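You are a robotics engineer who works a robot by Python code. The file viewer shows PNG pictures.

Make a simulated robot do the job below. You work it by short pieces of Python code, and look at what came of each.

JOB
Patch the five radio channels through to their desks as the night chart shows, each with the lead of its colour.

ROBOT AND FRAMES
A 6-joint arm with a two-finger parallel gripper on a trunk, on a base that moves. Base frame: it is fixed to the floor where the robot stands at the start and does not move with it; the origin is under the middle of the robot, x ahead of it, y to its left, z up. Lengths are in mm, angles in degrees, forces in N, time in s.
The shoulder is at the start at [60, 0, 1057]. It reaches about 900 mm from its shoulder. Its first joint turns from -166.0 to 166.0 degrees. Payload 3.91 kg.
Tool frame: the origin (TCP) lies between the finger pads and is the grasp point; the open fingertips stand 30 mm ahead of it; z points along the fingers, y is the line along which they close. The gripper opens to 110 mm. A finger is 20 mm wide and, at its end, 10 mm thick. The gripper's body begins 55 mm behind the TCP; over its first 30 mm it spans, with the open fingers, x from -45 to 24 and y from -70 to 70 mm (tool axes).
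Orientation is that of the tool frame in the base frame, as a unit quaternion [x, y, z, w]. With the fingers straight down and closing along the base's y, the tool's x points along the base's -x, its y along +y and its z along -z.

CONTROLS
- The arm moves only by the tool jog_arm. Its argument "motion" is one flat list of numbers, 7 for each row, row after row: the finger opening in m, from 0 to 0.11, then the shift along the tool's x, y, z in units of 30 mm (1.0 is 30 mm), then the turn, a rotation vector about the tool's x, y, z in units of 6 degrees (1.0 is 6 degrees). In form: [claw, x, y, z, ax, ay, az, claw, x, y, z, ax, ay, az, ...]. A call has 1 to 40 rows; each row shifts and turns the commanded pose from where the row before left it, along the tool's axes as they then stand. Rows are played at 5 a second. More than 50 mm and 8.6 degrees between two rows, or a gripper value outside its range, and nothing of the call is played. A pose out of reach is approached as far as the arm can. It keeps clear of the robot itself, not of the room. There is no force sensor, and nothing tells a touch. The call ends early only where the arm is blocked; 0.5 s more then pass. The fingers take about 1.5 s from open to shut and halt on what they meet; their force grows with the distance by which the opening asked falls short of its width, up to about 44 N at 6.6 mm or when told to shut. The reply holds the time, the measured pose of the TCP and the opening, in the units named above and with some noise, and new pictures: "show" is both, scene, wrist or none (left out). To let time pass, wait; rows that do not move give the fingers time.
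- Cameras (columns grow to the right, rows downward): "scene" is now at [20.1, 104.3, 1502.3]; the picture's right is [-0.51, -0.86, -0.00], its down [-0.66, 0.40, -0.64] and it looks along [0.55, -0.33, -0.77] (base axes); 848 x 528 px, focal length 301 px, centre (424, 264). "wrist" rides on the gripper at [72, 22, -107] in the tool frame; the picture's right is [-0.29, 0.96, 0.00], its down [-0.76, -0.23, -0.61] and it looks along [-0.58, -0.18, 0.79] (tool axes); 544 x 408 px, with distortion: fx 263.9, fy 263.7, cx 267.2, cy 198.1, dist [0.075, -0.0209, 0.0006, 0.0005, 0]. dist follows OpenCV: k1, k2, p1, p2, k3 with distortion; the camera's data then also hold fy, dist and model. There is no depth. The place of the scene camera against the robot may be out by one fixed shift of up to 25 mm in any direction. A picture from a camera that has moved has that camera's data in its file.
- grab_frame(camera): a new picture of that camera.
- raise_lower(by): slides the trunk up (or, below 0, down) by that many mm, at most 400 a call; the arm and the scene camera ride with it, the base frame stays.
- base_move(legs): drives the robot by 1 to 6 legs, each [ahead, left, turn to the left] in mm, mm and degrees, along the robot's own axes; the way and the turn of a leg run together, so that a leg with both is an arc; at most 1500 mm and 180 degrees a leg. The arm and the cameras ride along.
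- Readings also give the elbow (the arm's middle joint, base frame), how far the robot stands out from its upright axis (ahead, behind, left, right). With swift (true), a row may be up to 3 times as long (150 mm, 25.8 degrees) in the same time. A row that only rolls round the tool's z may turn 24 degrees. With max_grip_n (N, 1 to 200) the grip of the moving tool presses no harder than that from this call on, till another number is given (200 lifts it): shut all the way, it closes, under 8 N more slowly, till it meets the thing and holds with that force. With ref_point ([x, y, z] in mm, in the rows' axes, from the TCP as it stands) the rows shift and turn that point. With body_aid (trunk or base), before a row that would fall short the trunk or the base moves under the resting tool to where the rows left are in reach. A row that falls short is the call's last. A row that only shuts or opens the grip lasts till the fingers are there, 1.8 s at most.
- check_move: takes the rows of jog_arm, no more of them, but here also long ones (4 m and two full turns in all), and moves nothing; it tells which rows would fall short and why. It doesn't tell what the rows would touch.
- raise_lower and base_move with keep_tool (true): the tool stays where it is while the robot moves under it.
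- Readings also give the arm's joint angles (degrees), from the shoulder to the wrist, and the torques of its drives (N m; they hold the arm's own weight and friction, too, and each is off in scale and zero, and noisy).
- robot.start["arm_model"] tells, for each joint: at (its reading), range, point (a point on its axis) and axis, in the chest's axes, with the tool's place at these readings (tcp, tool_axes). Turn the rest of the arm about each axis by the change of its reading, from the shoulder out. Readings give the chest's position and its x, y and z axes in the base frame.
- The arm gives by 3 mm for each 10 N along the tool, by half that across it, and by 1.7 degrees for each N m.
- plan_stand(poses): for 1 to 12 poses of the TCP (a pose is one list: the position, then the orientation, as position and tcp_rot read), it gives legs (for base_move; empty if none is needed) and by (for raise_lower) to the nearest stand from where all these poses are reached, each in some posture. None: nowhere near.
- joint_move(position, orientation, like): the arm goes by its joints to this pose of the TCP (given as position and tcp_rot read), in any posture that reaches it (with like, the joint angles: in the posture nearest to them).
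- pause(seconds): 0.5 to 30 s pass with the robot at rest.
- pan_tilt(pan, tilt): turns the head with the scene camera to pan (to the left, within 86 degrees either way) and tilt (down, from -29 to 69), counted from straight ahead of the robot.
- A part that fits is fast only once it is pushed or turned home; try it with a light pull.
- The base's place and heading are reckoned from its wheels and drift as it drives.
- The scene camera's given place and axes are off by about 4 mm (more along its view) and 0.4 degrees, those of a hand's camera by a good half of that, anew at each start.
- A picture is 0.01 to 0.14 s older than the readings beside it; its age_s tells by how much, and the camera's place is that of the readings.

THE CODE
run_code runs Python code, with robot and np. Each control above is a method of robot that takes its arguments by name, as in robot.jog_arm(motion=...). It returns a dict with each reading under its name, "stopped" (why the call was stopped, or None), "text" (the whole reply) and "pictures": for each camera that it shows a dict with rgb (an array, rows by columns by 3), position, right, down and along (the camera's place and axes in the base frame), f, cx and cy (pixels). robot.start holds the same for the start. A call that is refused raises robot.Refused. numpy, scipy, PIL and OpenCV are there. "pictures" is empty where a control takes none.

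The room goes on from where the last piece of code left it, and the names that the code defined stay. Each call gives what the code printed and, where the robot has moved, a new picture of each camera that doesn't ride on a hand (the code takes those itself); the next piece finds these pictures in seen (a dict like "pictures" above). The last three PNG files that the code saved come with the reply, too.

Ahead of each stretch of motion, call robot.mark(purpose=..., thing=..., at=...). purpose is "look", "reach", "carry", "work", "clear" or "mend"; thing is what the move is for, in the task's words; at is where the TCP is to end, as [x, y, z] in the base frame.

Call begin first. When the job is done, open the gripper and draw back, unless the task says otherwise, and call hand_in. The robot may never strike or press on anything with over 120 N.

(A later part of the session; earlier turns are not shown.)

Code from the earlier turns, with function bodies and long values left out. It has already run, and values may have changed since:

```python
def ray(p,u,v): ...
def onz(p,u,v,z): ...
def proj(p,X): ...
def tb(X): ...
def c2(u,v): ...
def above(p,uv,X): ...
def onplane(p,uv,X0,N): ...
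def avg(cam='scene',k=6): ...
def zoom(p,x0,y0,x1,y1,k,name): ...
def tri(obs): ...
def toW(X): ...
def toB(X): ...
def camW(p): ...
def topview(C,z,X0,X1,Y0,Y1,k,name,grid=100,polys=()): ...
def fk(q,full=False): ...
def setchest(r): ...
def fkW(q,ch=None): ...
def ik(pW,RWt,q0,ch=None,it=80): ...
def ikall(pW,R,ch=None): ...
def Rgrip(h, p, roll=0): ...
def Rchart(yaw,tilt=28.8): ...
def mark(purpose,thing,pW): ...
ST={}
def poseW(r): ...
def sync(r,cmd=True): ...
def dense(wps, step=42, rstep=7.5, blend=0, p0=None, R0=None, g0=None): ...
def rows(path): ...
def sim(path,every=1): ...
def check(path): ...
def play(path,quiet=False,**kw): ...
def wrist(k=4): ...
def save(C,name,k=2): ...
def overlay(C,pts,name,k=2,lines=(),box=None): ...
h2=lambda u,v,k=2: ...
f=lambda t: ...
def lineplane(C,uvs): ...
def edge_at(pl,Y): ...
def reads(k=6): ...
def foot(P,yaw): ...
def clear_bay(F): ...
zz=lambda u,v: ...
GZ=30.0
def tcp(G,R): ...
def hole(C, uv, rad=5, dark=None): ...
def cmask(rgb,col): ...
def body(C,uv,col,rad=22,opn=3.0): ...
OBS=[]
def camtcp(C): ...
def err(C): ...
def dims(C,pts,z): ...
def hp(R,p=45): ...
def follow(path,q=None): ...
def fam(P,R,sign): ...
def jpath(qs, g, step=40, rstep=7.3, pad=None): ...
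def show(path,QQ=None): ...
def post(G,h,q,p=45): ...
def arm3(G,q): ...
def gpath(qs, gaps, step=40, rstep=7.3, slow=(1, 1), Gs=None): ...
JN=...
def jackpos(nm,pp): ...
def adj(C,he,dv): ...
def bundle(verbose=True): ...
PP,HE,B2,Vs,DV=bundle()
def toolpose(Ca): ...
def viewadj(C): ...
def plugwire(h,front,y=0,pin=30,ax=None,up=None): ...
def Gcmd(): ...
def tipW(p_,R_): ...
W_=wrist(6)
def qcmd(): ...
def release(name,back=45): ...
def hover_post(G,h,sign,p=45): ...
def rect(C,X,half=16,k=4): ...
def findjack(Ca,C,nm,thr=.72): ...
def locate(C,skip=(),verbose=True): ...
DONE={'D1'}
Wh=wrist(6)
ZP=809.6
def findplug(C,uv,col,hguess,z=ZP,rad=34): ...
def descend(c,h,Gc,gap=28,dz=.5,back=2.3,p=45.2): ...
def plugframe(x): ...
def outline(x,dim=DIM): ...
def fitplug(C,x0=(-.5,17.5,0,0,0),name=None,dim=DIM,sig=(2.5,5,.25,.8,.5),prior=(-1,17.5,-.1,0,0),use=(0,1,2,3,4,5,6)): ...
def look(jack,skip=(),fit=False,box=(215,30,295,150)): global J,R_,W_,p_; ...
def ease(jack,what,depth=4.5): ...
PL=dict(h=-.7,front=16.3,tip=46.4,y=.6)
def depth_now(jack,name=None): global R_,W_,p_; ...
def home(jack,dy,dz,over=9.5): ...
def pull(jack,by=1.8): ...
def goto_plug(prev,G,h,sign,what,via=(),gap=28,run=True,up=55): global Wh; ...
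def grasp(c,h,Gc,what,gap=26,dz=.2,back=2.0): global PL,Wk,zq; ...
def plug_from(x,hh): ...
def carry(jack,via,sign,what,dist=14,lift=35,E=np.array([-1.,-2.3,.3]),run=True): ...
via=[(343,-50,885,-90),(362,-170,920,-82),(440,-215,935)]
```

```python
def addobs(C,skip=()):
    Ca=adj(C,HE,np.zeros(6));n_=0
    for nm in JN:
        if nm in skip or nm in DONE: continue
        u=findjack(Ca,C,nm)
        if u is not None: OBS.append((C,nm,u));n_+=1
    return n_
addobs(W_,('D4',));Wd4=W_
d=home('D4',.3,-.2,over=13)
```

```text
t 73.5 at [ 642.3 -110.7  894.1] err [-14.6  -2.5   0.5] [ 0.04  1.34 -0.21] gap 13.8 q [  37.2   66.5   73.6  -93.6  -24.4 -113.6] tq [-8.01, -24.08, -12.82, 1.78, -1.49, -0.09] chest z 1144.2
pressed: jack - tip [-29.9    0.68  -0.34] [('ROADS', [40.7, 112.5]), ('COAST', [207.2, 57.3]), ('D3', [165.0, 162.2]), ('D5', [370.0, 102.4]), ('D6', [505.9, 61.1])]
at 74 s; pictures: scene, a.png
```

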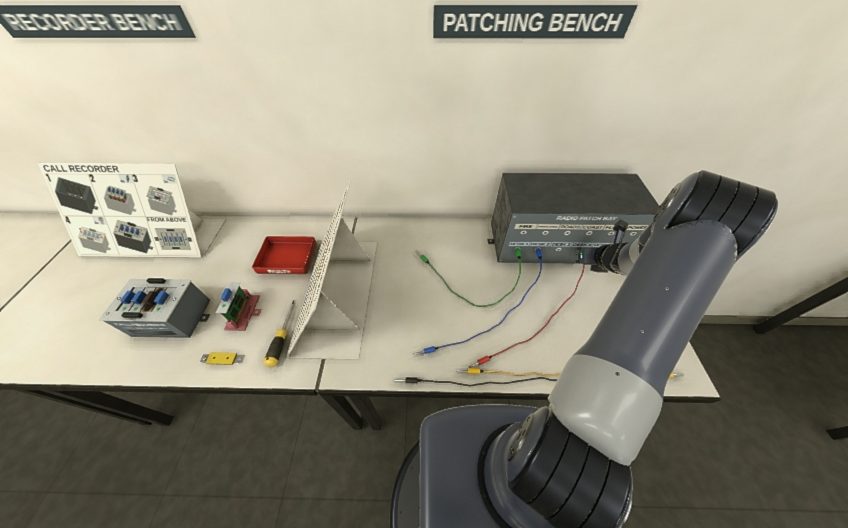

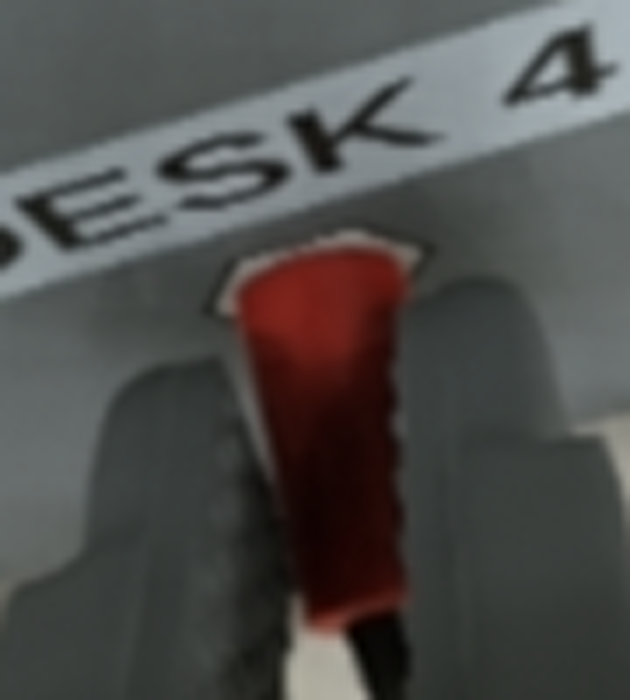

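```python
addobs(W_,('D4',))
def pull(jack,d0,by=2.3):
    G,R1=ST['neutral']
    play(dense([(tcp(G-[by,0,0],R1),R1,0,6)]))
    d,ob=depth_now(jack,'b.png');print('pulled: jack - tip',d)
    ok=abs(d[0]-d0[0])<.45
    if ok: DONE.add(jack)
    return ok
if pull('D4',d):
    PP,HE2,B2,Vs,DV=bundle()
    goto_plug('red lead, first plug',(316,-250,810),-90,-1,'yellow lead, first plug',gap=30)
    Ca=adj(Wh,HE,np.zeros(6));print(proj(Ca,(316,-250,ZP))*2)
```

```text
t 74.4 at [ 641.9 -110.8  893.7] err [ 0.1 -2.6 -0.2] [-0.07 -0.08 -0.22] gap 13.7 q [  37.6   66.2   74.6  -90.4  -24.9 -117.1] tq [1.21, -19.64, -3.44, 0.1, -0.03, -0.08] chest z 1144.8
pulled: jack - tip [-29.83   0.73  -0.62]
panel [677.83  80.3  870.83   0.    63.7   74.57] [0.49 0.59 0.99 0.11 0.16 0.24] 
he [ 1.45  0.72 -0.34 -0.02  0.11 -0.01] [0.39 0.4  1.28 0.08 0.08 0.09] 
b2 [ 365.25 -124.23  809.35] [0.96 0.97 2.  ] chi 21.222667903455218 61
t 79.8 at [ 314.8 -220.9  886.4] err [-1.3 -0.   0.2] [-0.25 -0.05 -0.3 ] gap 30.6 q [  50.7   57.8  106.5 -125.7   34.5  -17.7] tq [-0.2, -17.64, -1.78, -0.11, 0.86, -0.13] chest z 1144.1
[[558.68 339.89]]
at 80 s; pictures: scene, b.png, a.png
```

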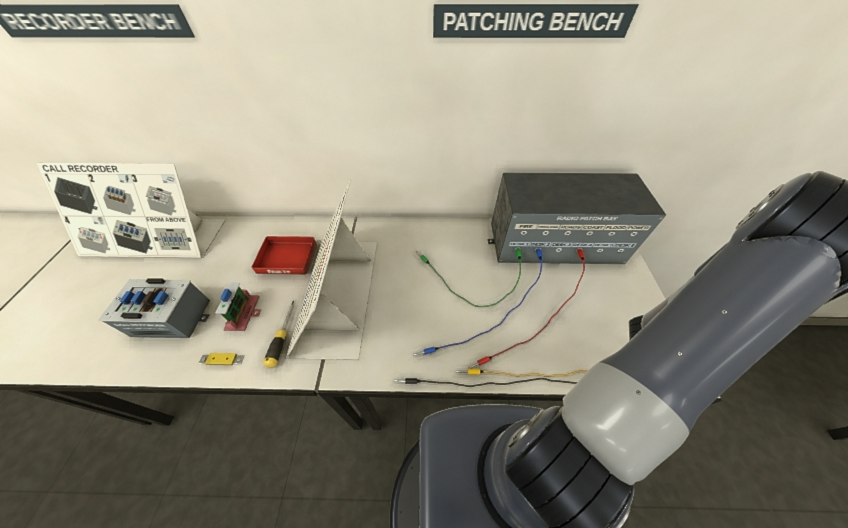

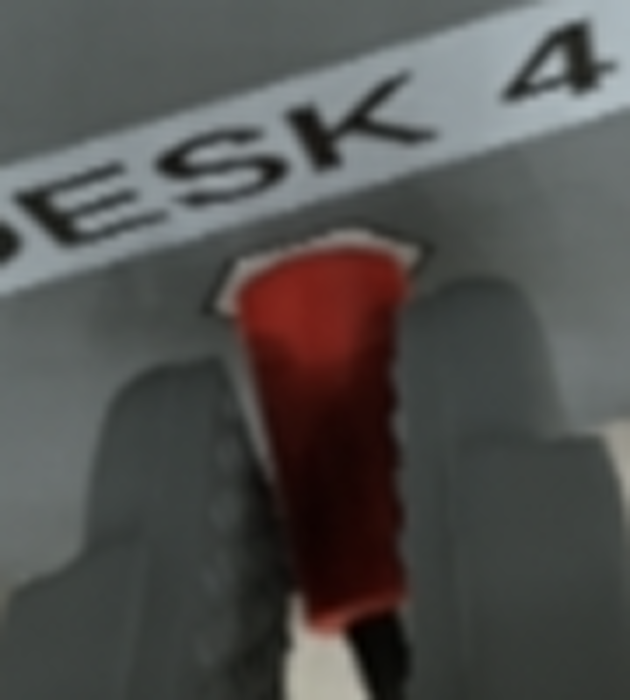

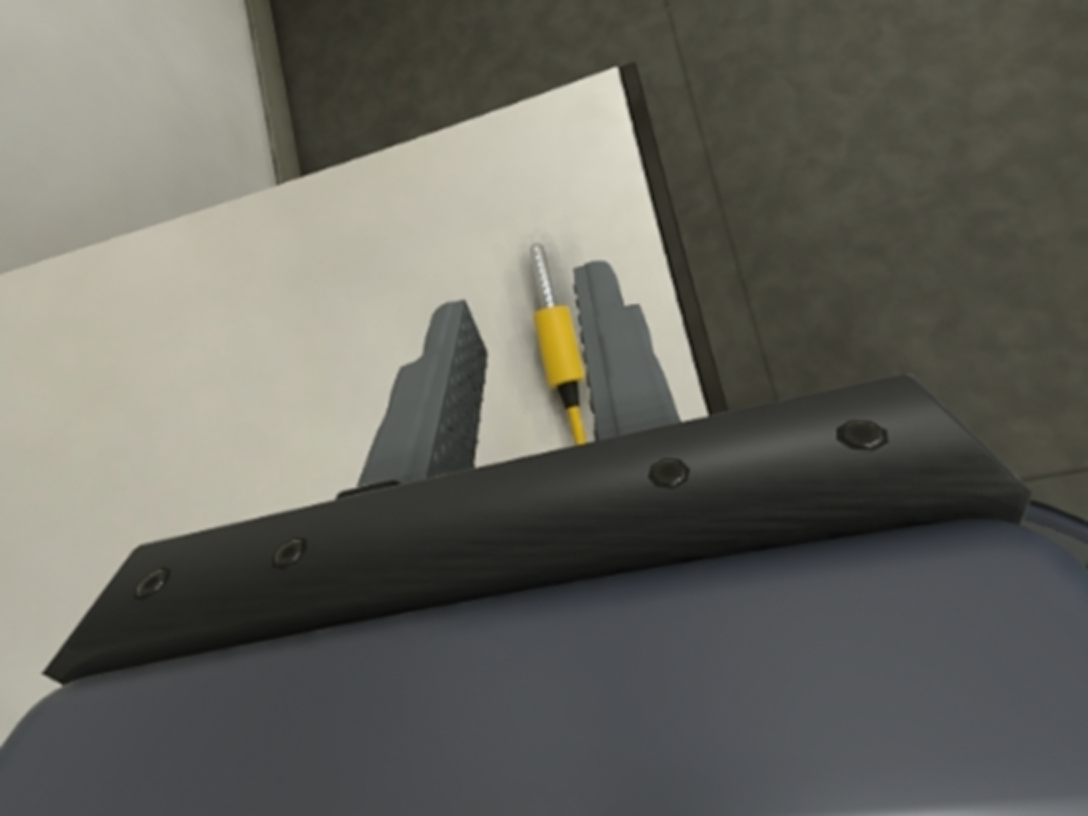

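```python
c,h,Gc=findplug(Wh,h2(559,346),'yellow',-90)
grasp(c,h,Gc,'yellow lead, first plug',gap=26,back=2.6)
via=[(440,-268,895)]
carry('D6',via,-1,'yellow lead, first plug to DESK 6',run=False)
```

```text
yellow centre [ 316.64 -248.41] size [13.92 30.44] heading -89.2 G cam [ 316.29 -244.95  866.51] G read [ 314.66 -242.18  865.28] G cmd [ 316.04 -242.05  864.96]
t 81.6 at [ 315.8 -222.3  830.4] err [-0.3 -0.6  0.2] [0.27 0.02 0.01] gap 12.9 q [  51.2   67.2  102.5 -132.8   37.1  -10.7] tq [-0.17, -18.19, -0.89, -0.05, 0.87, -0.05] chest z 1144.0
G z cam, read, cmd [809.29 809.01 808.87] [-89.33  -0.51   0.04]
plug h,front,y,yaw,pitch [ 2.72 14.86 -0.06  0.16 -0.67] tip ahead 44.9 up 2.1 y 0.1 n 52 rms 0.60
{'h': 0.732223379063927, 'tip': 45.91707929561511, 'front': 15.717079295615108, 'y': -0.14300301556412265}
0 G [ 317. -243.  827.] hpr [-89.   0.  -0.] [  51.   64.  104. -131.   37.  -12.]
1 G [ 328. -245.  859.] hpr [-86.  -1.   1.] [  51.   58.  105. -127.   32.  -21.]
2 G [ 353. -252.  875.] hpr [-80.  -4.   2.] [  51.   55.  102. -125.   24.  -31.]
3 G [ 378. -258.  885.] hpr [-73.  -6.   2.] [  52.   54.   99. -123.   18.  -39.]
4 G [ 403. -263.  891.] hpr [-66.  -8.   1.] [  52.   54.   96. -122.   12.  -46.]
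5 G [ 426. -267.  894.] hpr [-59.  -9.   1.] [  53.   54.   93. -121.    6.  -54.]
6 G [ 447. -268.  895.] hpr [-52. -10.   0.] [  53.   55.   90. -119.    0.  -61.]
7 G [ 465. -266.  895.] hpr [-45. -10.  -0.] [  54.   56.   87. -118.   -5.  -68.]
8 G [ 479. -262.  894.] hpr [-37. -10.  -1.] [  54.   57.   85. -116.  -11.  -75.]
9 G [ 493. -258.  893.] hpr [-30. -10.  -2.] [  55.   58.   83. -115.  -16.  -82.]
10 G [ 507. -253.  891.] hpr [-23.  -9.  -3.] [  55.   59.   80. -113.  -21.  -89.]
11 G [ 521. -248.  889.] hpr [-16.  -7.  -3.] [  56.   61.   78. -112.  -26.  -96.]
12 G [ 539. -242.  886.] hpr [-9. -4. -3.] [  55.   63.   74. -111.  -31. -102.]
13 G [ 565. -237.  882.] hpr [-3. -2. -1.] [  54.   67.   70. -110.  -35. -107.]
14 G [ 601. -236.  875.] hpr [0. 0. 0.] [  52.   70.   64. -110.  -36. -107.]
15 G [ 619. -236.  870.] hpr [0. 0. 0.] [  51.   72.   60. -112.  -35. -104.]
every row is in reach
at 82 s; pictures: scene, a.png, b.png
```

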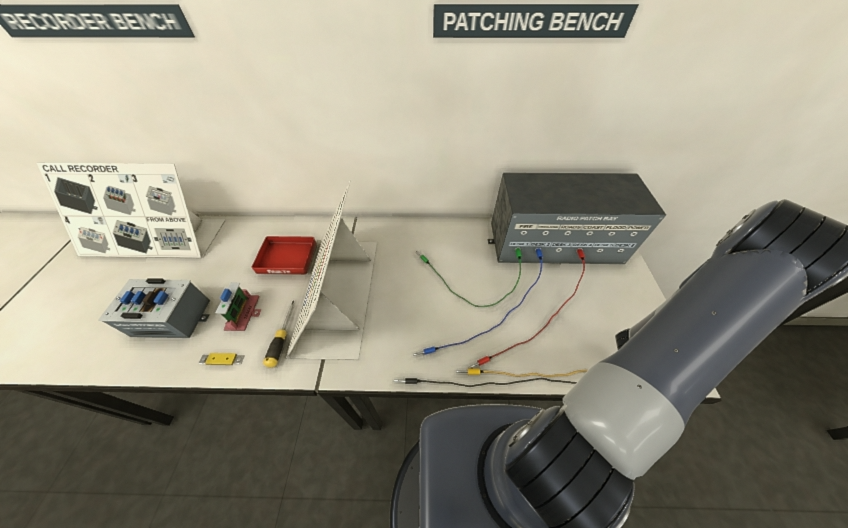

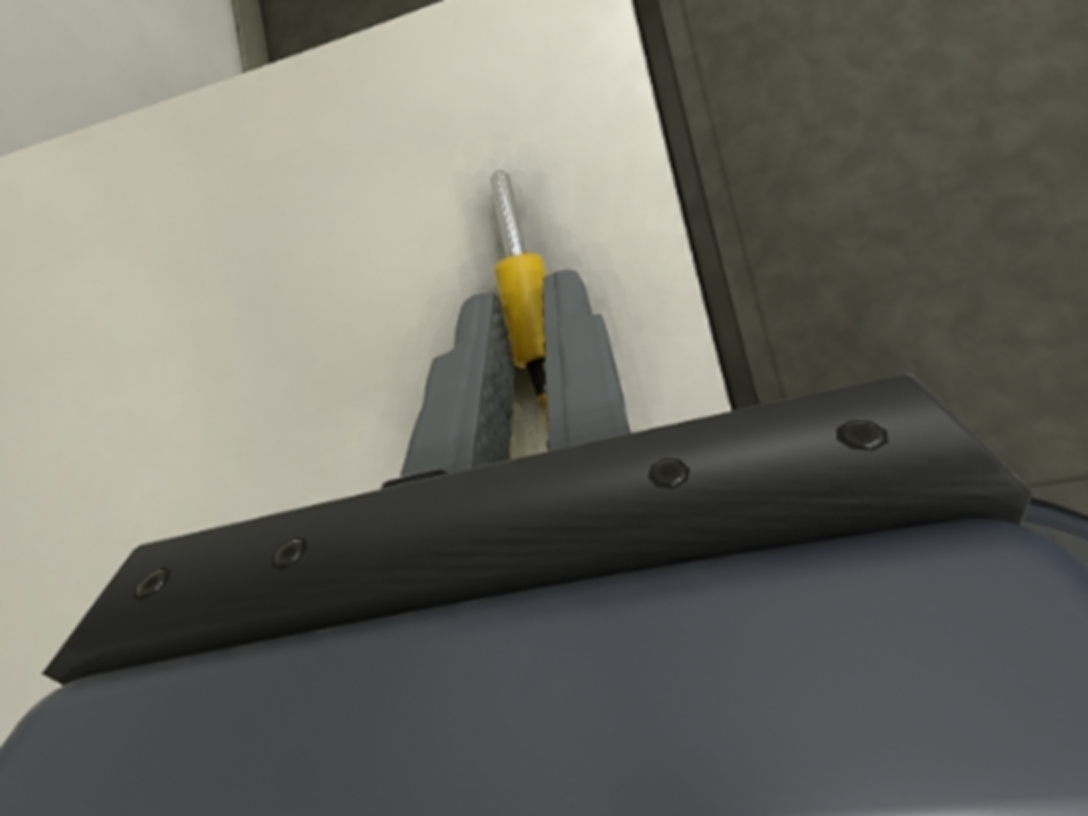

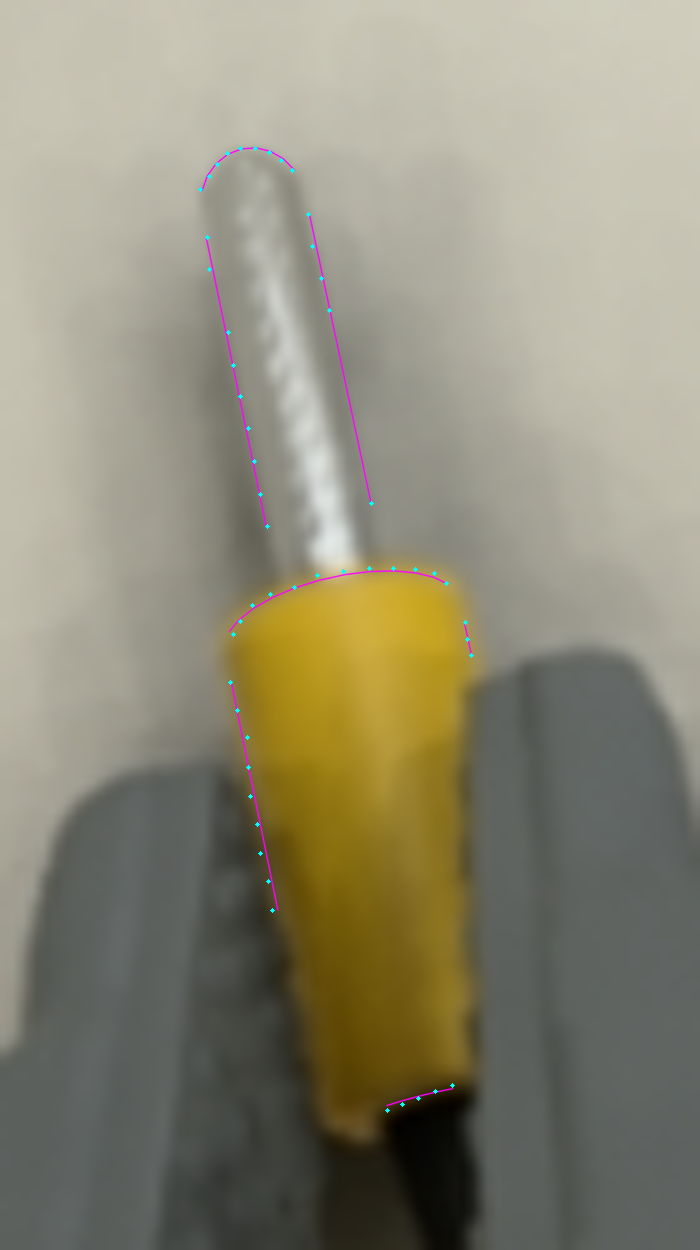

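```python
PL.update(h=1.0,tip=45.7,front=15.5,y=-.1)
carry('D6',via,-1,'yellow lead, first plug to DESK 6')
look('D6',fit=True)
```

```text
t 85.4 at [ 596.2 -235.9  891.5] err [-1.8  0.   0.8] [-0.18  0.2  -0.16] gap 12.8 q [  50.7   71.7   60.8 -111.7  -35.1 -104. ] tq [0.21, -23.75, -5.32, 0.5, -0.13, -0.07] chest z 1144.1
seen [('D5', [-0.0, 0.0]), ('D6', [-0.0, -0.0])] dv [ 0.02  1.62  0.55  0.07 -0.02  0.05] G [ 616.9  -237.44  870.31] hpr [ 0.07 -0.39  0.15]
jack - tip [15.23 -0.91 -0.17]
plug h,front,y,yaw,pitch [ 1.77 15.05  0.04  0.34  0.08] tip ahead 45.0 up 1.8 y 0.3 n 50 rms 1.00
at 85 s; pictures: scene, a.png, b.png
```

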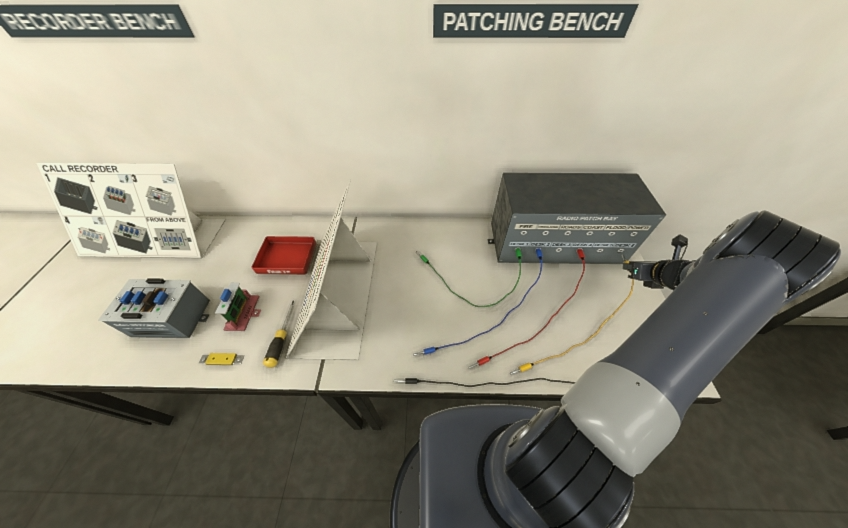

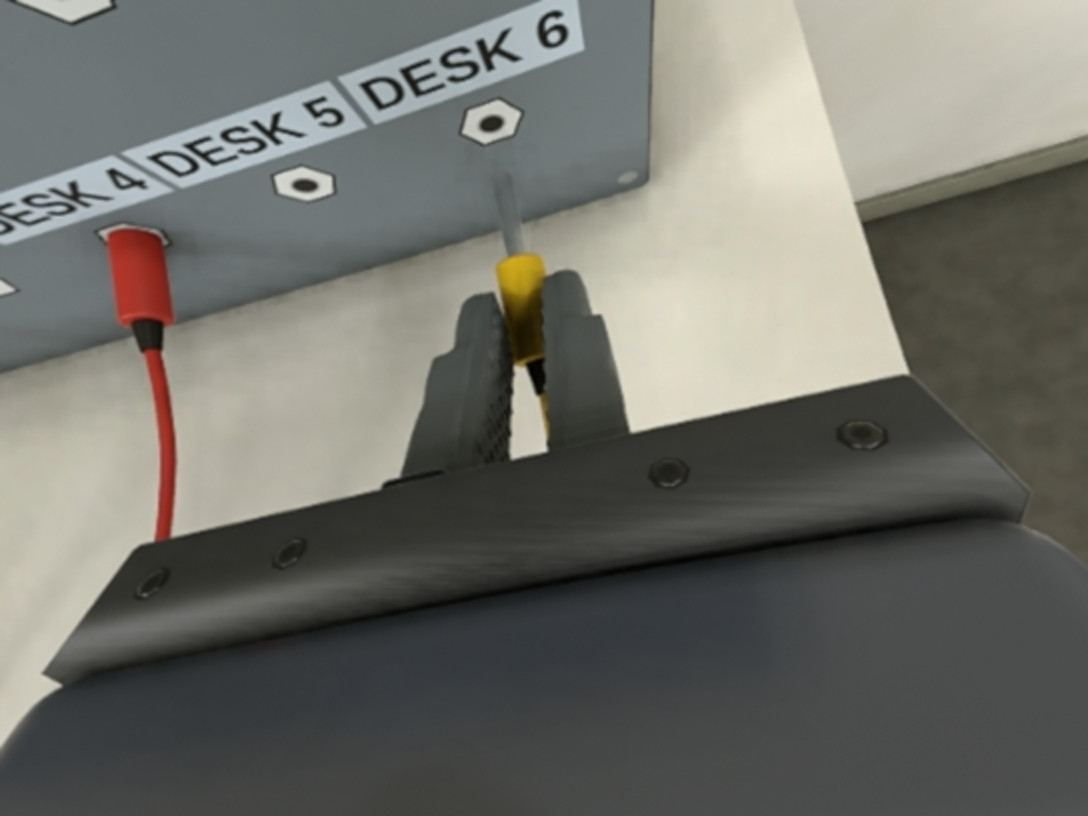

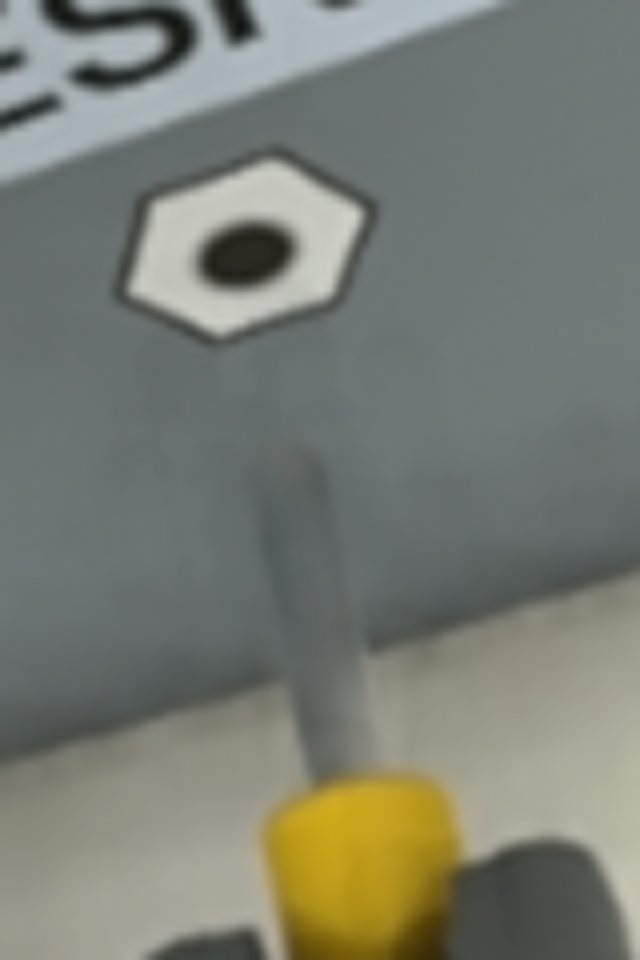

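```python
PL['y']=0
ease('D6','yellow lead, first plug into DESK 6')
```

```text
t 86.5 at [ 616.9 -238.1  891.3] err [-0.7 -1.4  0.7] [-0.16 -0.06 -0.01] gap 12.8 q [  49.2   73.4   56.7 -114.   -35.2  -99.8] tq [0.16, -21.95, -5.2, 0.44, 0.24, -0.08] chest z 1144.1
seen [('FLOOD', [-0.0, 0.1]), ('D5', [0.0, -0.1])] dv [-0.72  1.74  0.4   0.01 -0.06  0.06] G [ 637.33 -238.27  870.91] hpr [0.04 0.   0.28]
jack - tip [-5.2   0.03 -1.09]
at 87 s; pictures: scene, a.png, b.png
```

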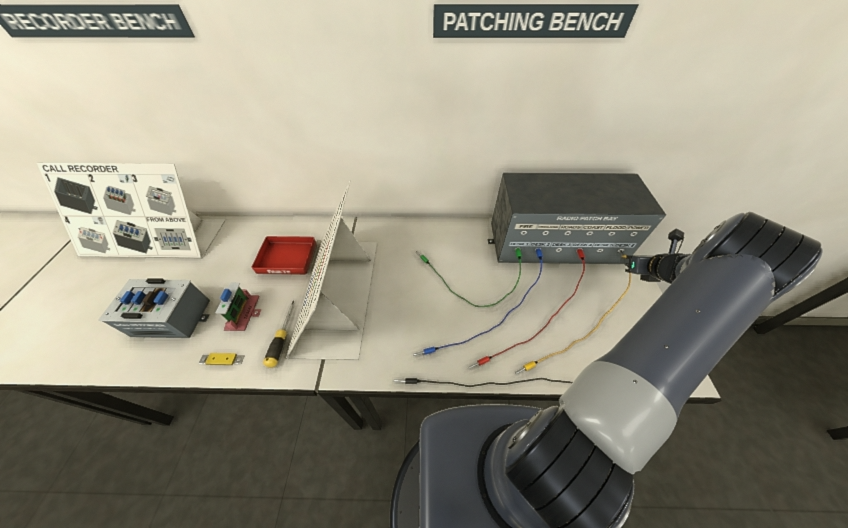

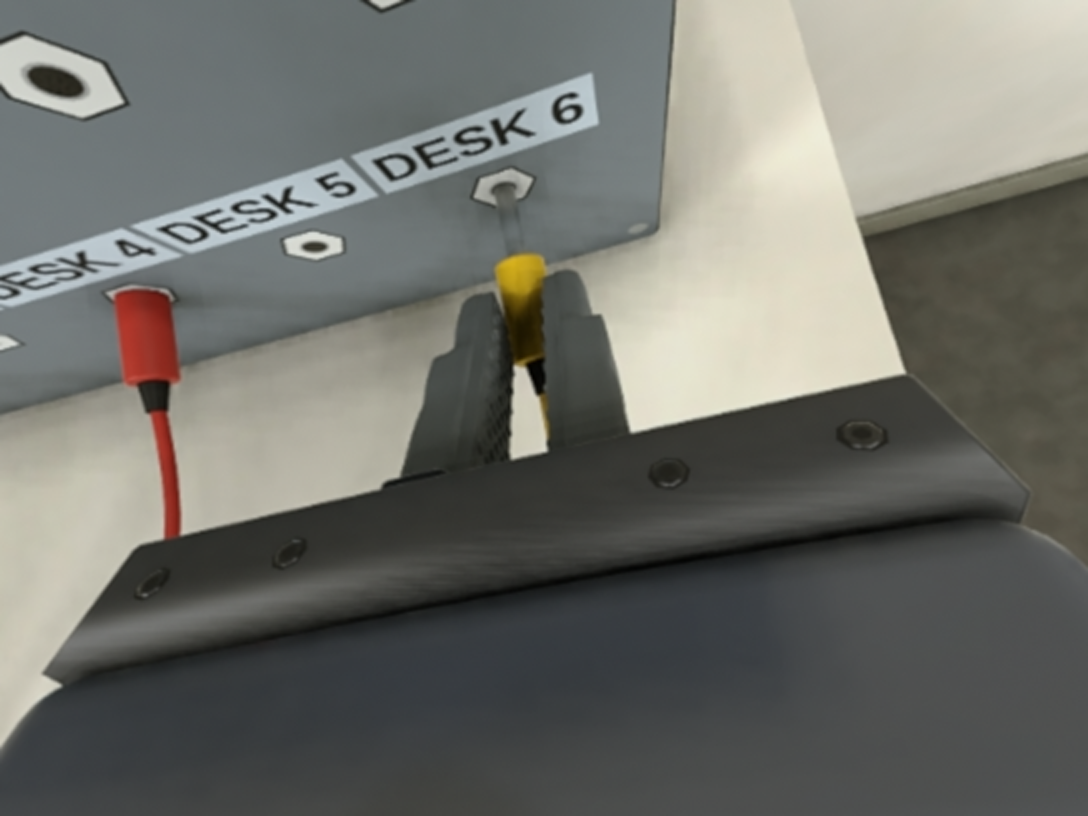

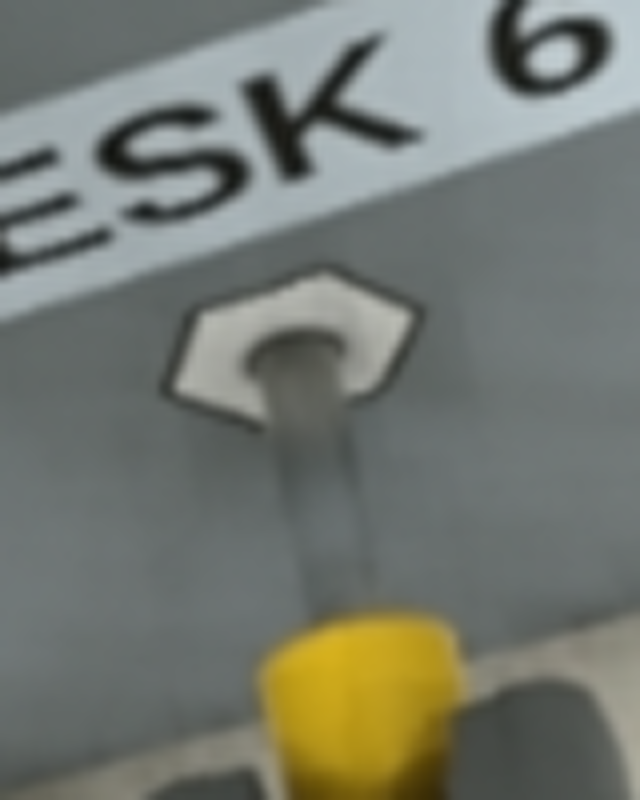

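```python
d=home('D6',.1,-.3,over=13)
if d[0]<-29.5: print(pull('D6',d))
```

```text
t 88.5 at [ 639.9 -238.2  892.3] err [-15.7  -1.6   2.3] [0.2  0.79 0.39] gap 12.8 q [  47.3   76.1   50.3 -119.2  -36.   -92.3] tq [-11.34, -27.23, -12.99, 2.94, 0.91, 0.11] chest z 1143.0
pressed: jack - tip [-29.78  -0.16  -1.06] [('FLOOD', [35.3, 105.2]), ('POWER', [204.1, 49.4]), ('D5', [163.3, 158.9])]
t 89.4 at [ 639.6 -237.9  891.8] err [-1.  -1.3  1.5] [ 0.01 -0.35  0.08] gap 12.8 q [  47.7   75.6   51.6 -117.1  -35.6  -94.5] tq [0.33, -21.37, -4.99, 0.31, 0.22, 0.01] chest z 1143.1
pulled: jack - tip [-29.66  -0.13  -1.16]
True
at 89 s; pictures: scene, a.png, b.png
```

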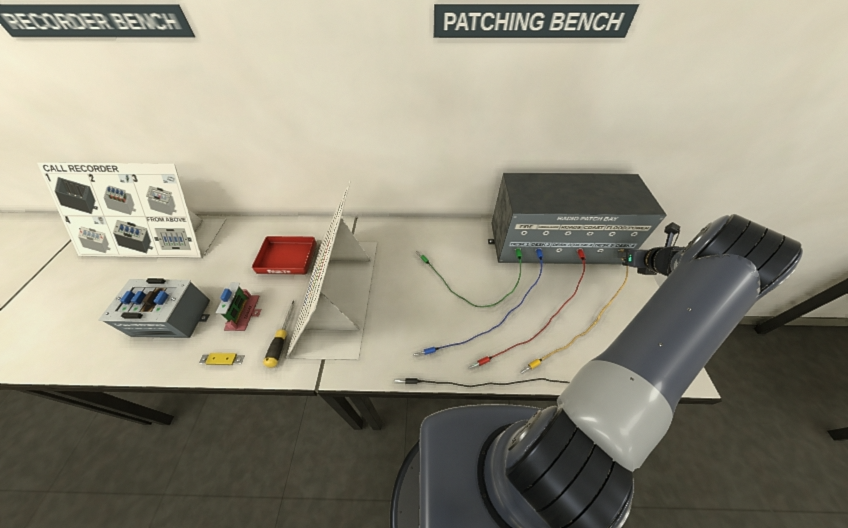

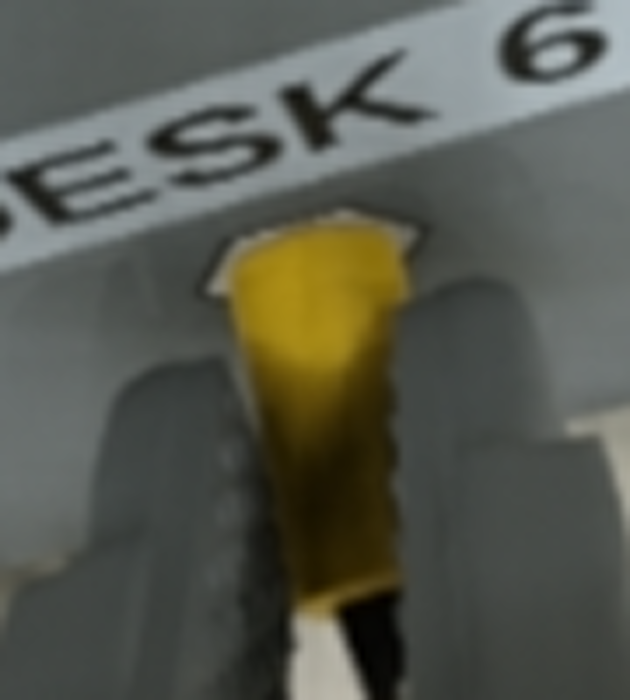

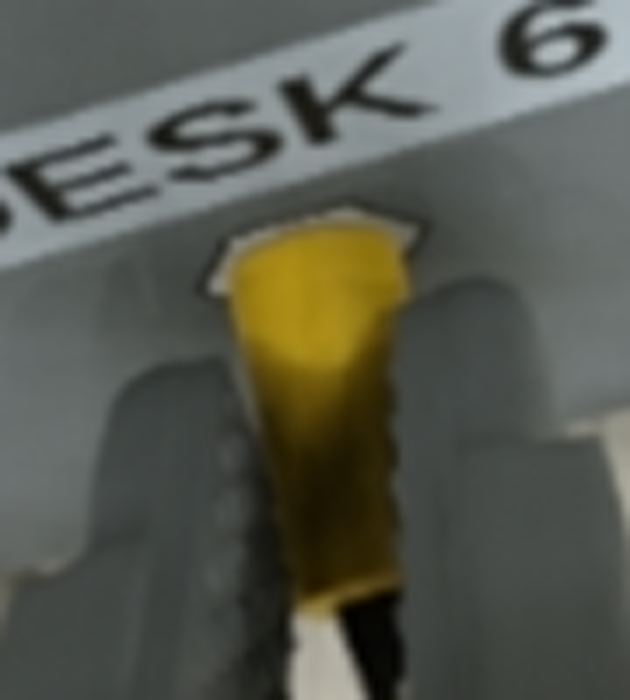

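```python
addobs(W_,('D6',))
goto_plug('yellow lead, first plug',(294,-87,810),-90,-1,'black lead, first plug',gap=30)
Ca=adj(Wh,HE,np.zeros(6));print(proj(Ca,(294,-87,ZP))*2)
```

```text
t 94.5 at [293.3 -58.8 886.4] err [-0.7 -1.   0.2] [-0.18 -0.08 -0.12] gap 30.0 q [  28.3   57.8  127.2 -121.2   47.7    6.1] tq [-0.58, -14.1, 0.56, 0.21, 0.72, -0.07] chest z 1143.7
[[552.75 340.86]]
at 95 s; pictures: scene, a.png
```

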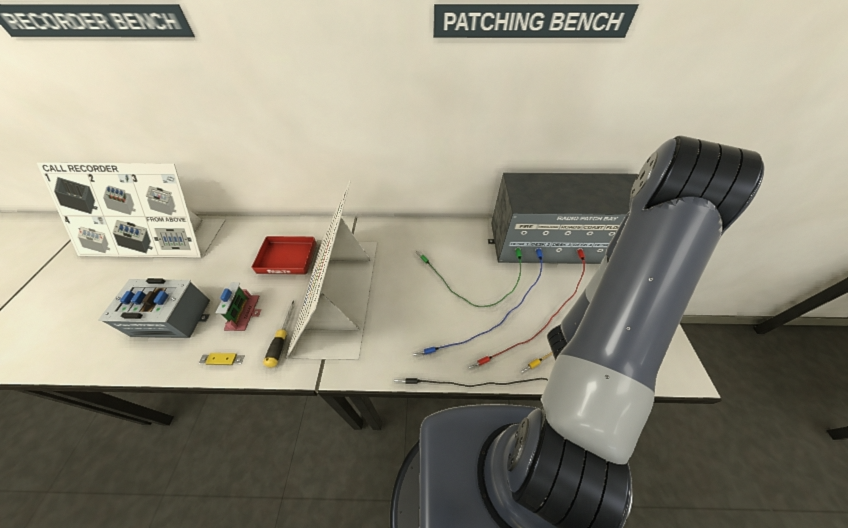

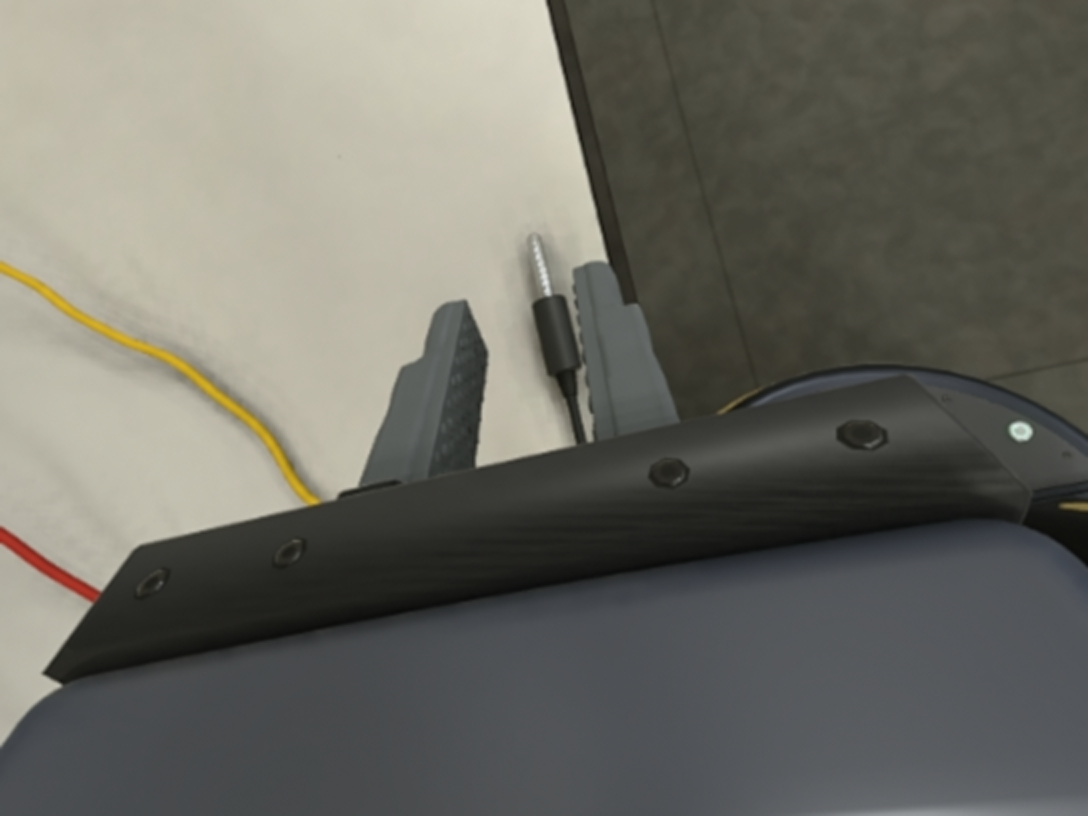

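```python
def manual(C,tip,front,rear):
    Ca=adj(C,HE,np.zeros(6));T,F,Rr=[onz(Ca,*h2(*q),ZP) for q in (tip,front,rear)]
    a=(T-Rr)/np.linalg.norm(T-Rr);p_,R_=toolpose(Ca);Gc=p_+R_[:,2]*GZ;c=(F+Rr)/2;h=np.degrees(np.arctan2(a[1],a[0]))
    print('centre',c,'len',np.linalg.norm(F-Rr),np.linalg.norm(T-Rr),'heading',h,'G cam',Gc,'read',ST['pm']+ST['Rm'][:,2]*GZ,'cmd',Gcmd());return c,h,Gc
c,h,Gc=manual(Wh,(533,233),(549,296),(565,374))
assert abs(c[0]-294)<5 and abs(h+90)<5
grasp(c,h,Gc,'black lead, first plug',gap=26,back=2.6)
via=[(308,-170,900,-90),(335,-270,985,-86),(392,-345,1055)]
carry('POWER',via,-1,'black lead, first plug to POWER',run=False)
```

```text
centre [291.97 -89.31 809.6 ] len 32.73107202079701 60.44440913016804 heading -89.94867212617524 G cam [292.08 -81.66 866.48] read [293.27 -80.1  865.25] cmd [294.01 -79.04 865.  ]
t 96.2 at [293.7 -64.2 831. ] err [-0.2 -1.2  0.8] [-0.    0.02 -0.23] gap 13.2 q [  29.6   69.4  121.5 -126.7   50.7   12.4] tq [-0.18, -15.56, 1.93, 0.16, 0.79, -0.06] chest z 1143.6
G z cam, read, cmd [808.93 809.71 808.93] [-90.18  -0.29   0.14]
plug h,front,y,yaw,pitch [ 1.48 15.74  0.16  0.38 -0.23] tip ahead 45.7 up 1.3 y 0.5 n 51 rms 0.51
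{'h': 0.3261353986005299, 'tip': 46.51708484679697, 'front': 16.317084846796966, 'y': 0.3499225893052724}
0 G [295. -84. 826.] hpr [-90.   0.  -0.] [  29.   66.  123. -125.   50.   11.]
1 G [298. -92. 859.] hpr [-90.  -0.   0.] [  31.   58.  125. -123.   47.    4.]
2 G [ 302. -126.  878.] hpr [-91.  -0.  -0.] [  37.   54.  123. -122.   43.   -4.]
3 G [ 306. -161.  894.] hpr [-90.  -0.  -0.] [  42.   51.  119. -122.   39.  -12.]
4 G [ 312. -192.  917.] hpr [-89.   0.   1.] [  45.   47.  116. -118.   35.  -22.]
5 G [ 319. -221.  942.] hpr [-89.   0.   2.] [  48.   44.  112. -110.   31.  -35.]
6 G [ 327. -250.  967.] hpr [-88.  -0.   1.] [  51.   41.  107. -101.   27.  -48.]
7 G [ 339. -278.  992.] hpr [-85.   0.  -0.] [ 54.  39. 104. -99.  22. -56.]
8 G [ 353. -306. 1018.] hpr [-80.   2.  -2.] [  56.   38.  100. -101.   17.  -61.]
9 G [ 371. -332. 1043.] hpr [-74.   4.  -3.] [  59.   38.   95. -103.   10.  -65.]
10 G [ 391. -345. 1055.] hpr [-67.   5.  -3.] [  60.   39.   92. -105.    4.  -68.]
11 G [ 410. -342. 1053.] hpr [-59.   5.  -2.] [  61.   40.   90. -106.   -2.  -72.]
12 G [ 426. -334. 1048.] hpr [-52.   4.  -2.] [  61.   41.   89. -108.   -7.  -76.]
13 G [ 442. -323. 1041.] hpr [-45.   3.  -1.] [  61.   42.   88. -109.  -12.  -80.]
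14 G [ 458. -310. 1031.] hpr [-38.   2.  -2.] [  61.   43.   87. -110.  -18.  -84.]
15 G [ 475. -295. 1020.] hpr [-31.   1.  -2.] [  60.   45.   85. -111.  -23.  -87.]
16 G [ 492. -280. 1008.] hpr [-24.   0.  -2.] [  60.   47.   83. -112.  -27.  -90.]
17 G [ 512. -264.  994.] hpr [-17.  -0.  -3.] [  59.   50.   81. -113.  -32.  -94.]
18 G [ 536. -249.  979.] hpr [-10.  -0.  -3.] [  57.   53.   77. -114.  -36.  -96.]
19 G [ 568. -238.  962.] hpr [-3. -0. -2.] [  55.   58.   72. -116.  -38.  -98.]
20 G [ 601. -236.  949.] hpr [ 0. -0.  0.] [  52.   62.   66. -118.  -39.  -97.]
21 G [ 618. -236.  945.] hpr [0. 0. 0.] [  51.   63.   63. -119.  -38.  -95.]
every row is in reach
at 96 s; pictures: scene, a.png, b.png
```

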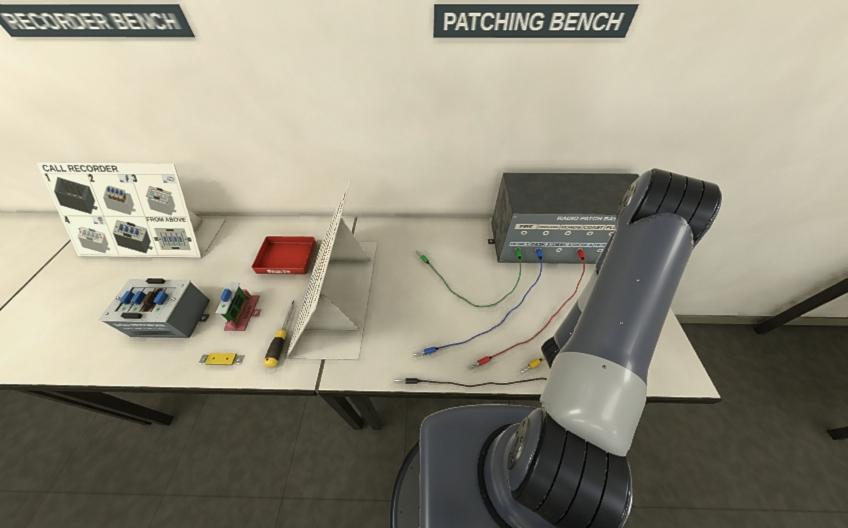

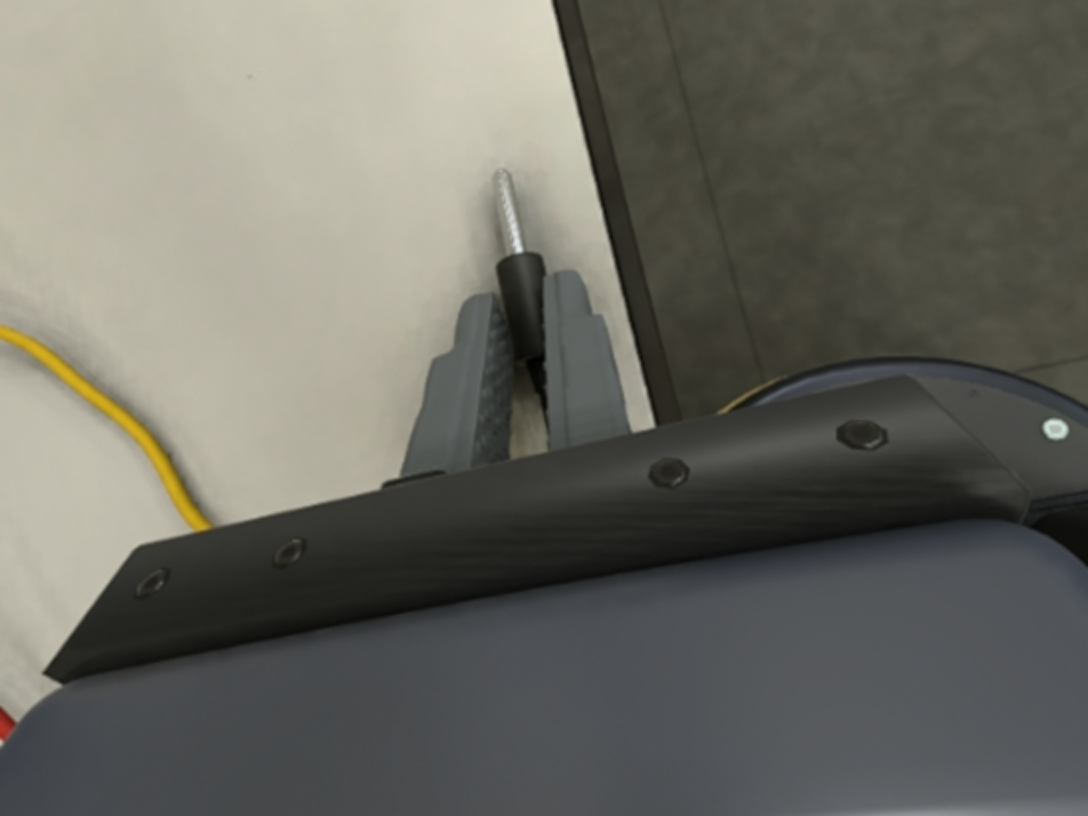

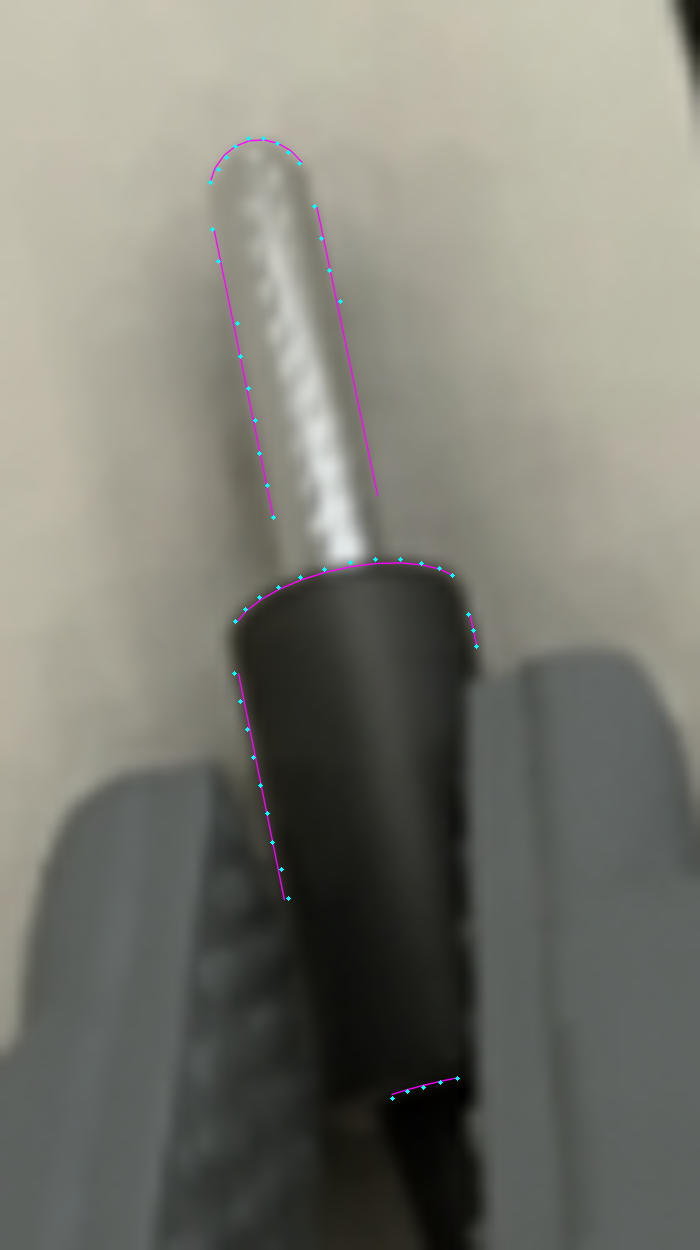

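```python
carry('POWER',via,-1,'black lead, first plug to POWER')
look('POWER',fit=True)
```

```text
t 101.1 at [ 598.3 -238.8  966.5] err [ 1.2 -2.9  0.5] [-0.12  0.19 -0.01] gap 13.2 q [  50.6   63.3   62.7 -119.5  -37.9  -94.1] tq [0.4, -23.63, -5.55, 0.63, 0.04, -0.1] chest z 1143.8
seen [('COAST', [-0.0, 0.0]), ('FLOOD', [0.0, 0.0]), ('POWER', [-0.0, -0.0]), ('D3', [0.1, -0.1]), ('D5', [-0.0, 0.1])] dv [ 0.12  1.19 -0.17 -0.01 -0.02 -0.02] G [ 618.84 -238.91  945.4 ] hpr [-0.02 -0.28  0.34]
jack - tip [12.47  1.07 -0.1 ]
plug h,front,y,yaw,pitch [ 1.51 15.65  0.05  0.56 -0.04] tip ahead 45.6 up 1.5 y 0.6 n 48 rms 0.70
at 101 s; pictures: scene, a.png, b.png
```

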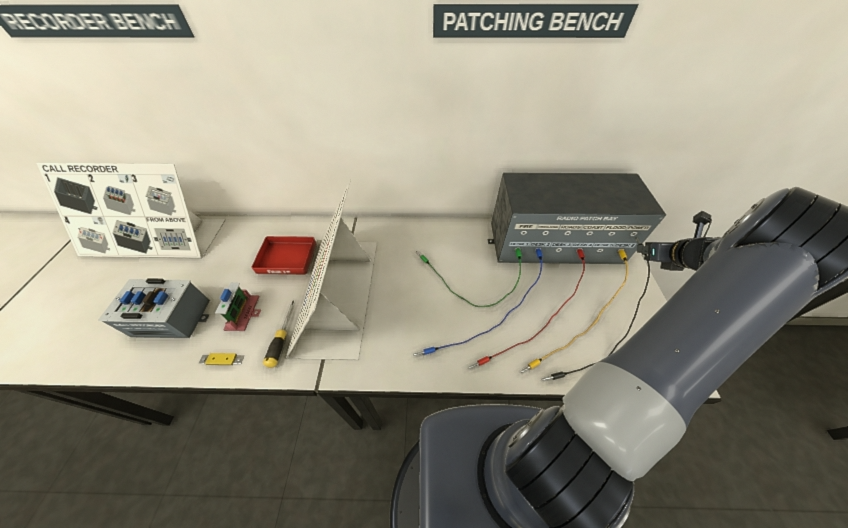

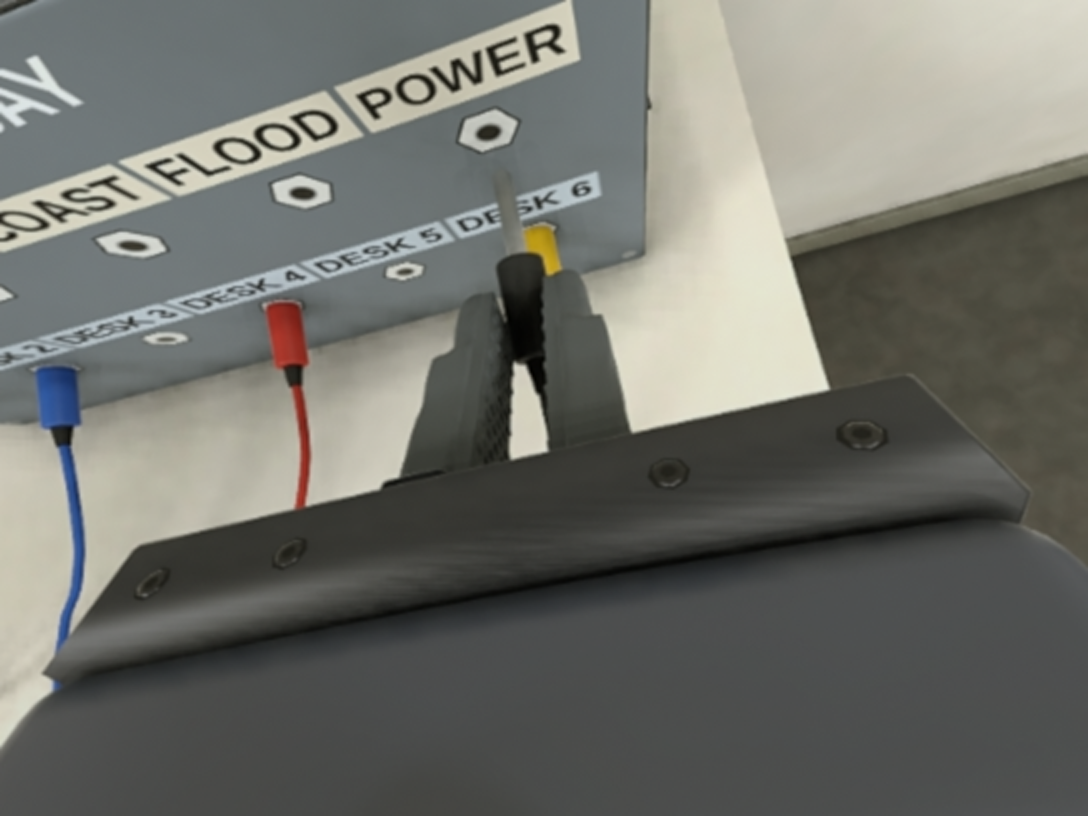

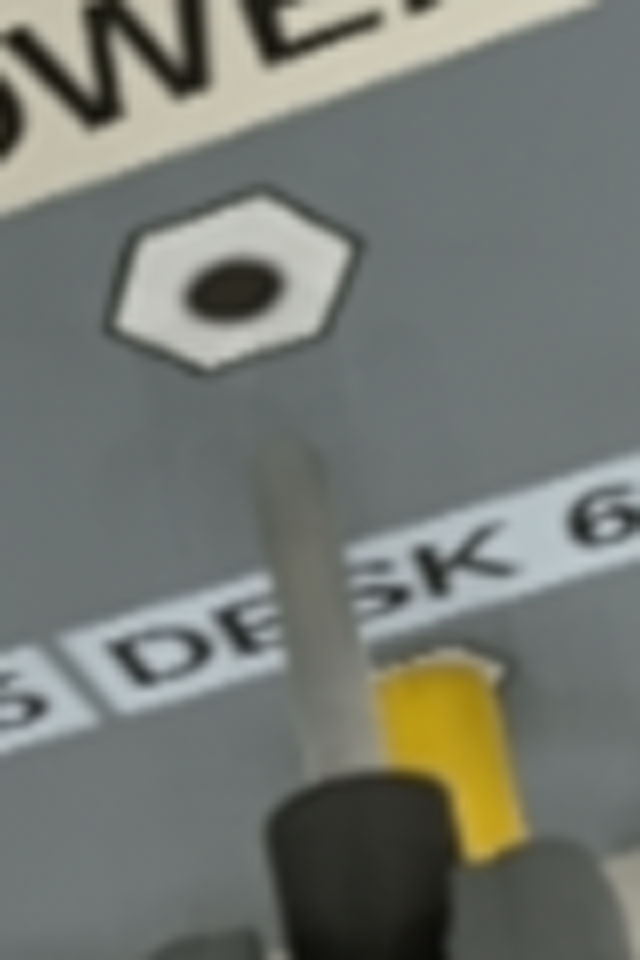

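```python
addobs(W_)
PL['h']-=.6
ease('POWER','black lead, first plug into POWER')
```

```text
t 102.2 at [ 613.1 -237.1  965.6] err [-1.  -2.3 -0.9] [-0.35  0.22 -0.35] gap 12.9 q [  49.3   64.4   60.2 -121.   -37.5  -91.2] tq [-1.93, -23.62, -5.75, 0.68, -0.29, -0.06] chest z 1143.8
seen [('COAST', [-0.1, 0.0]), ('FLOOD', [-0.0, 0.1]), ('D3', [0.2, -0.2]), ('D5', [-0.0, 0.0])] dv [-0.19  1.19 -0.32 -0.09 -0.04 -0.06] G [ 634.22 -237.73  944.77] hpr [-0.25 -0.35  0.4 ]
jack - tip [-2.9   0.08  1.18]
at 102 s; pictures: scene, a.png, b.png
```

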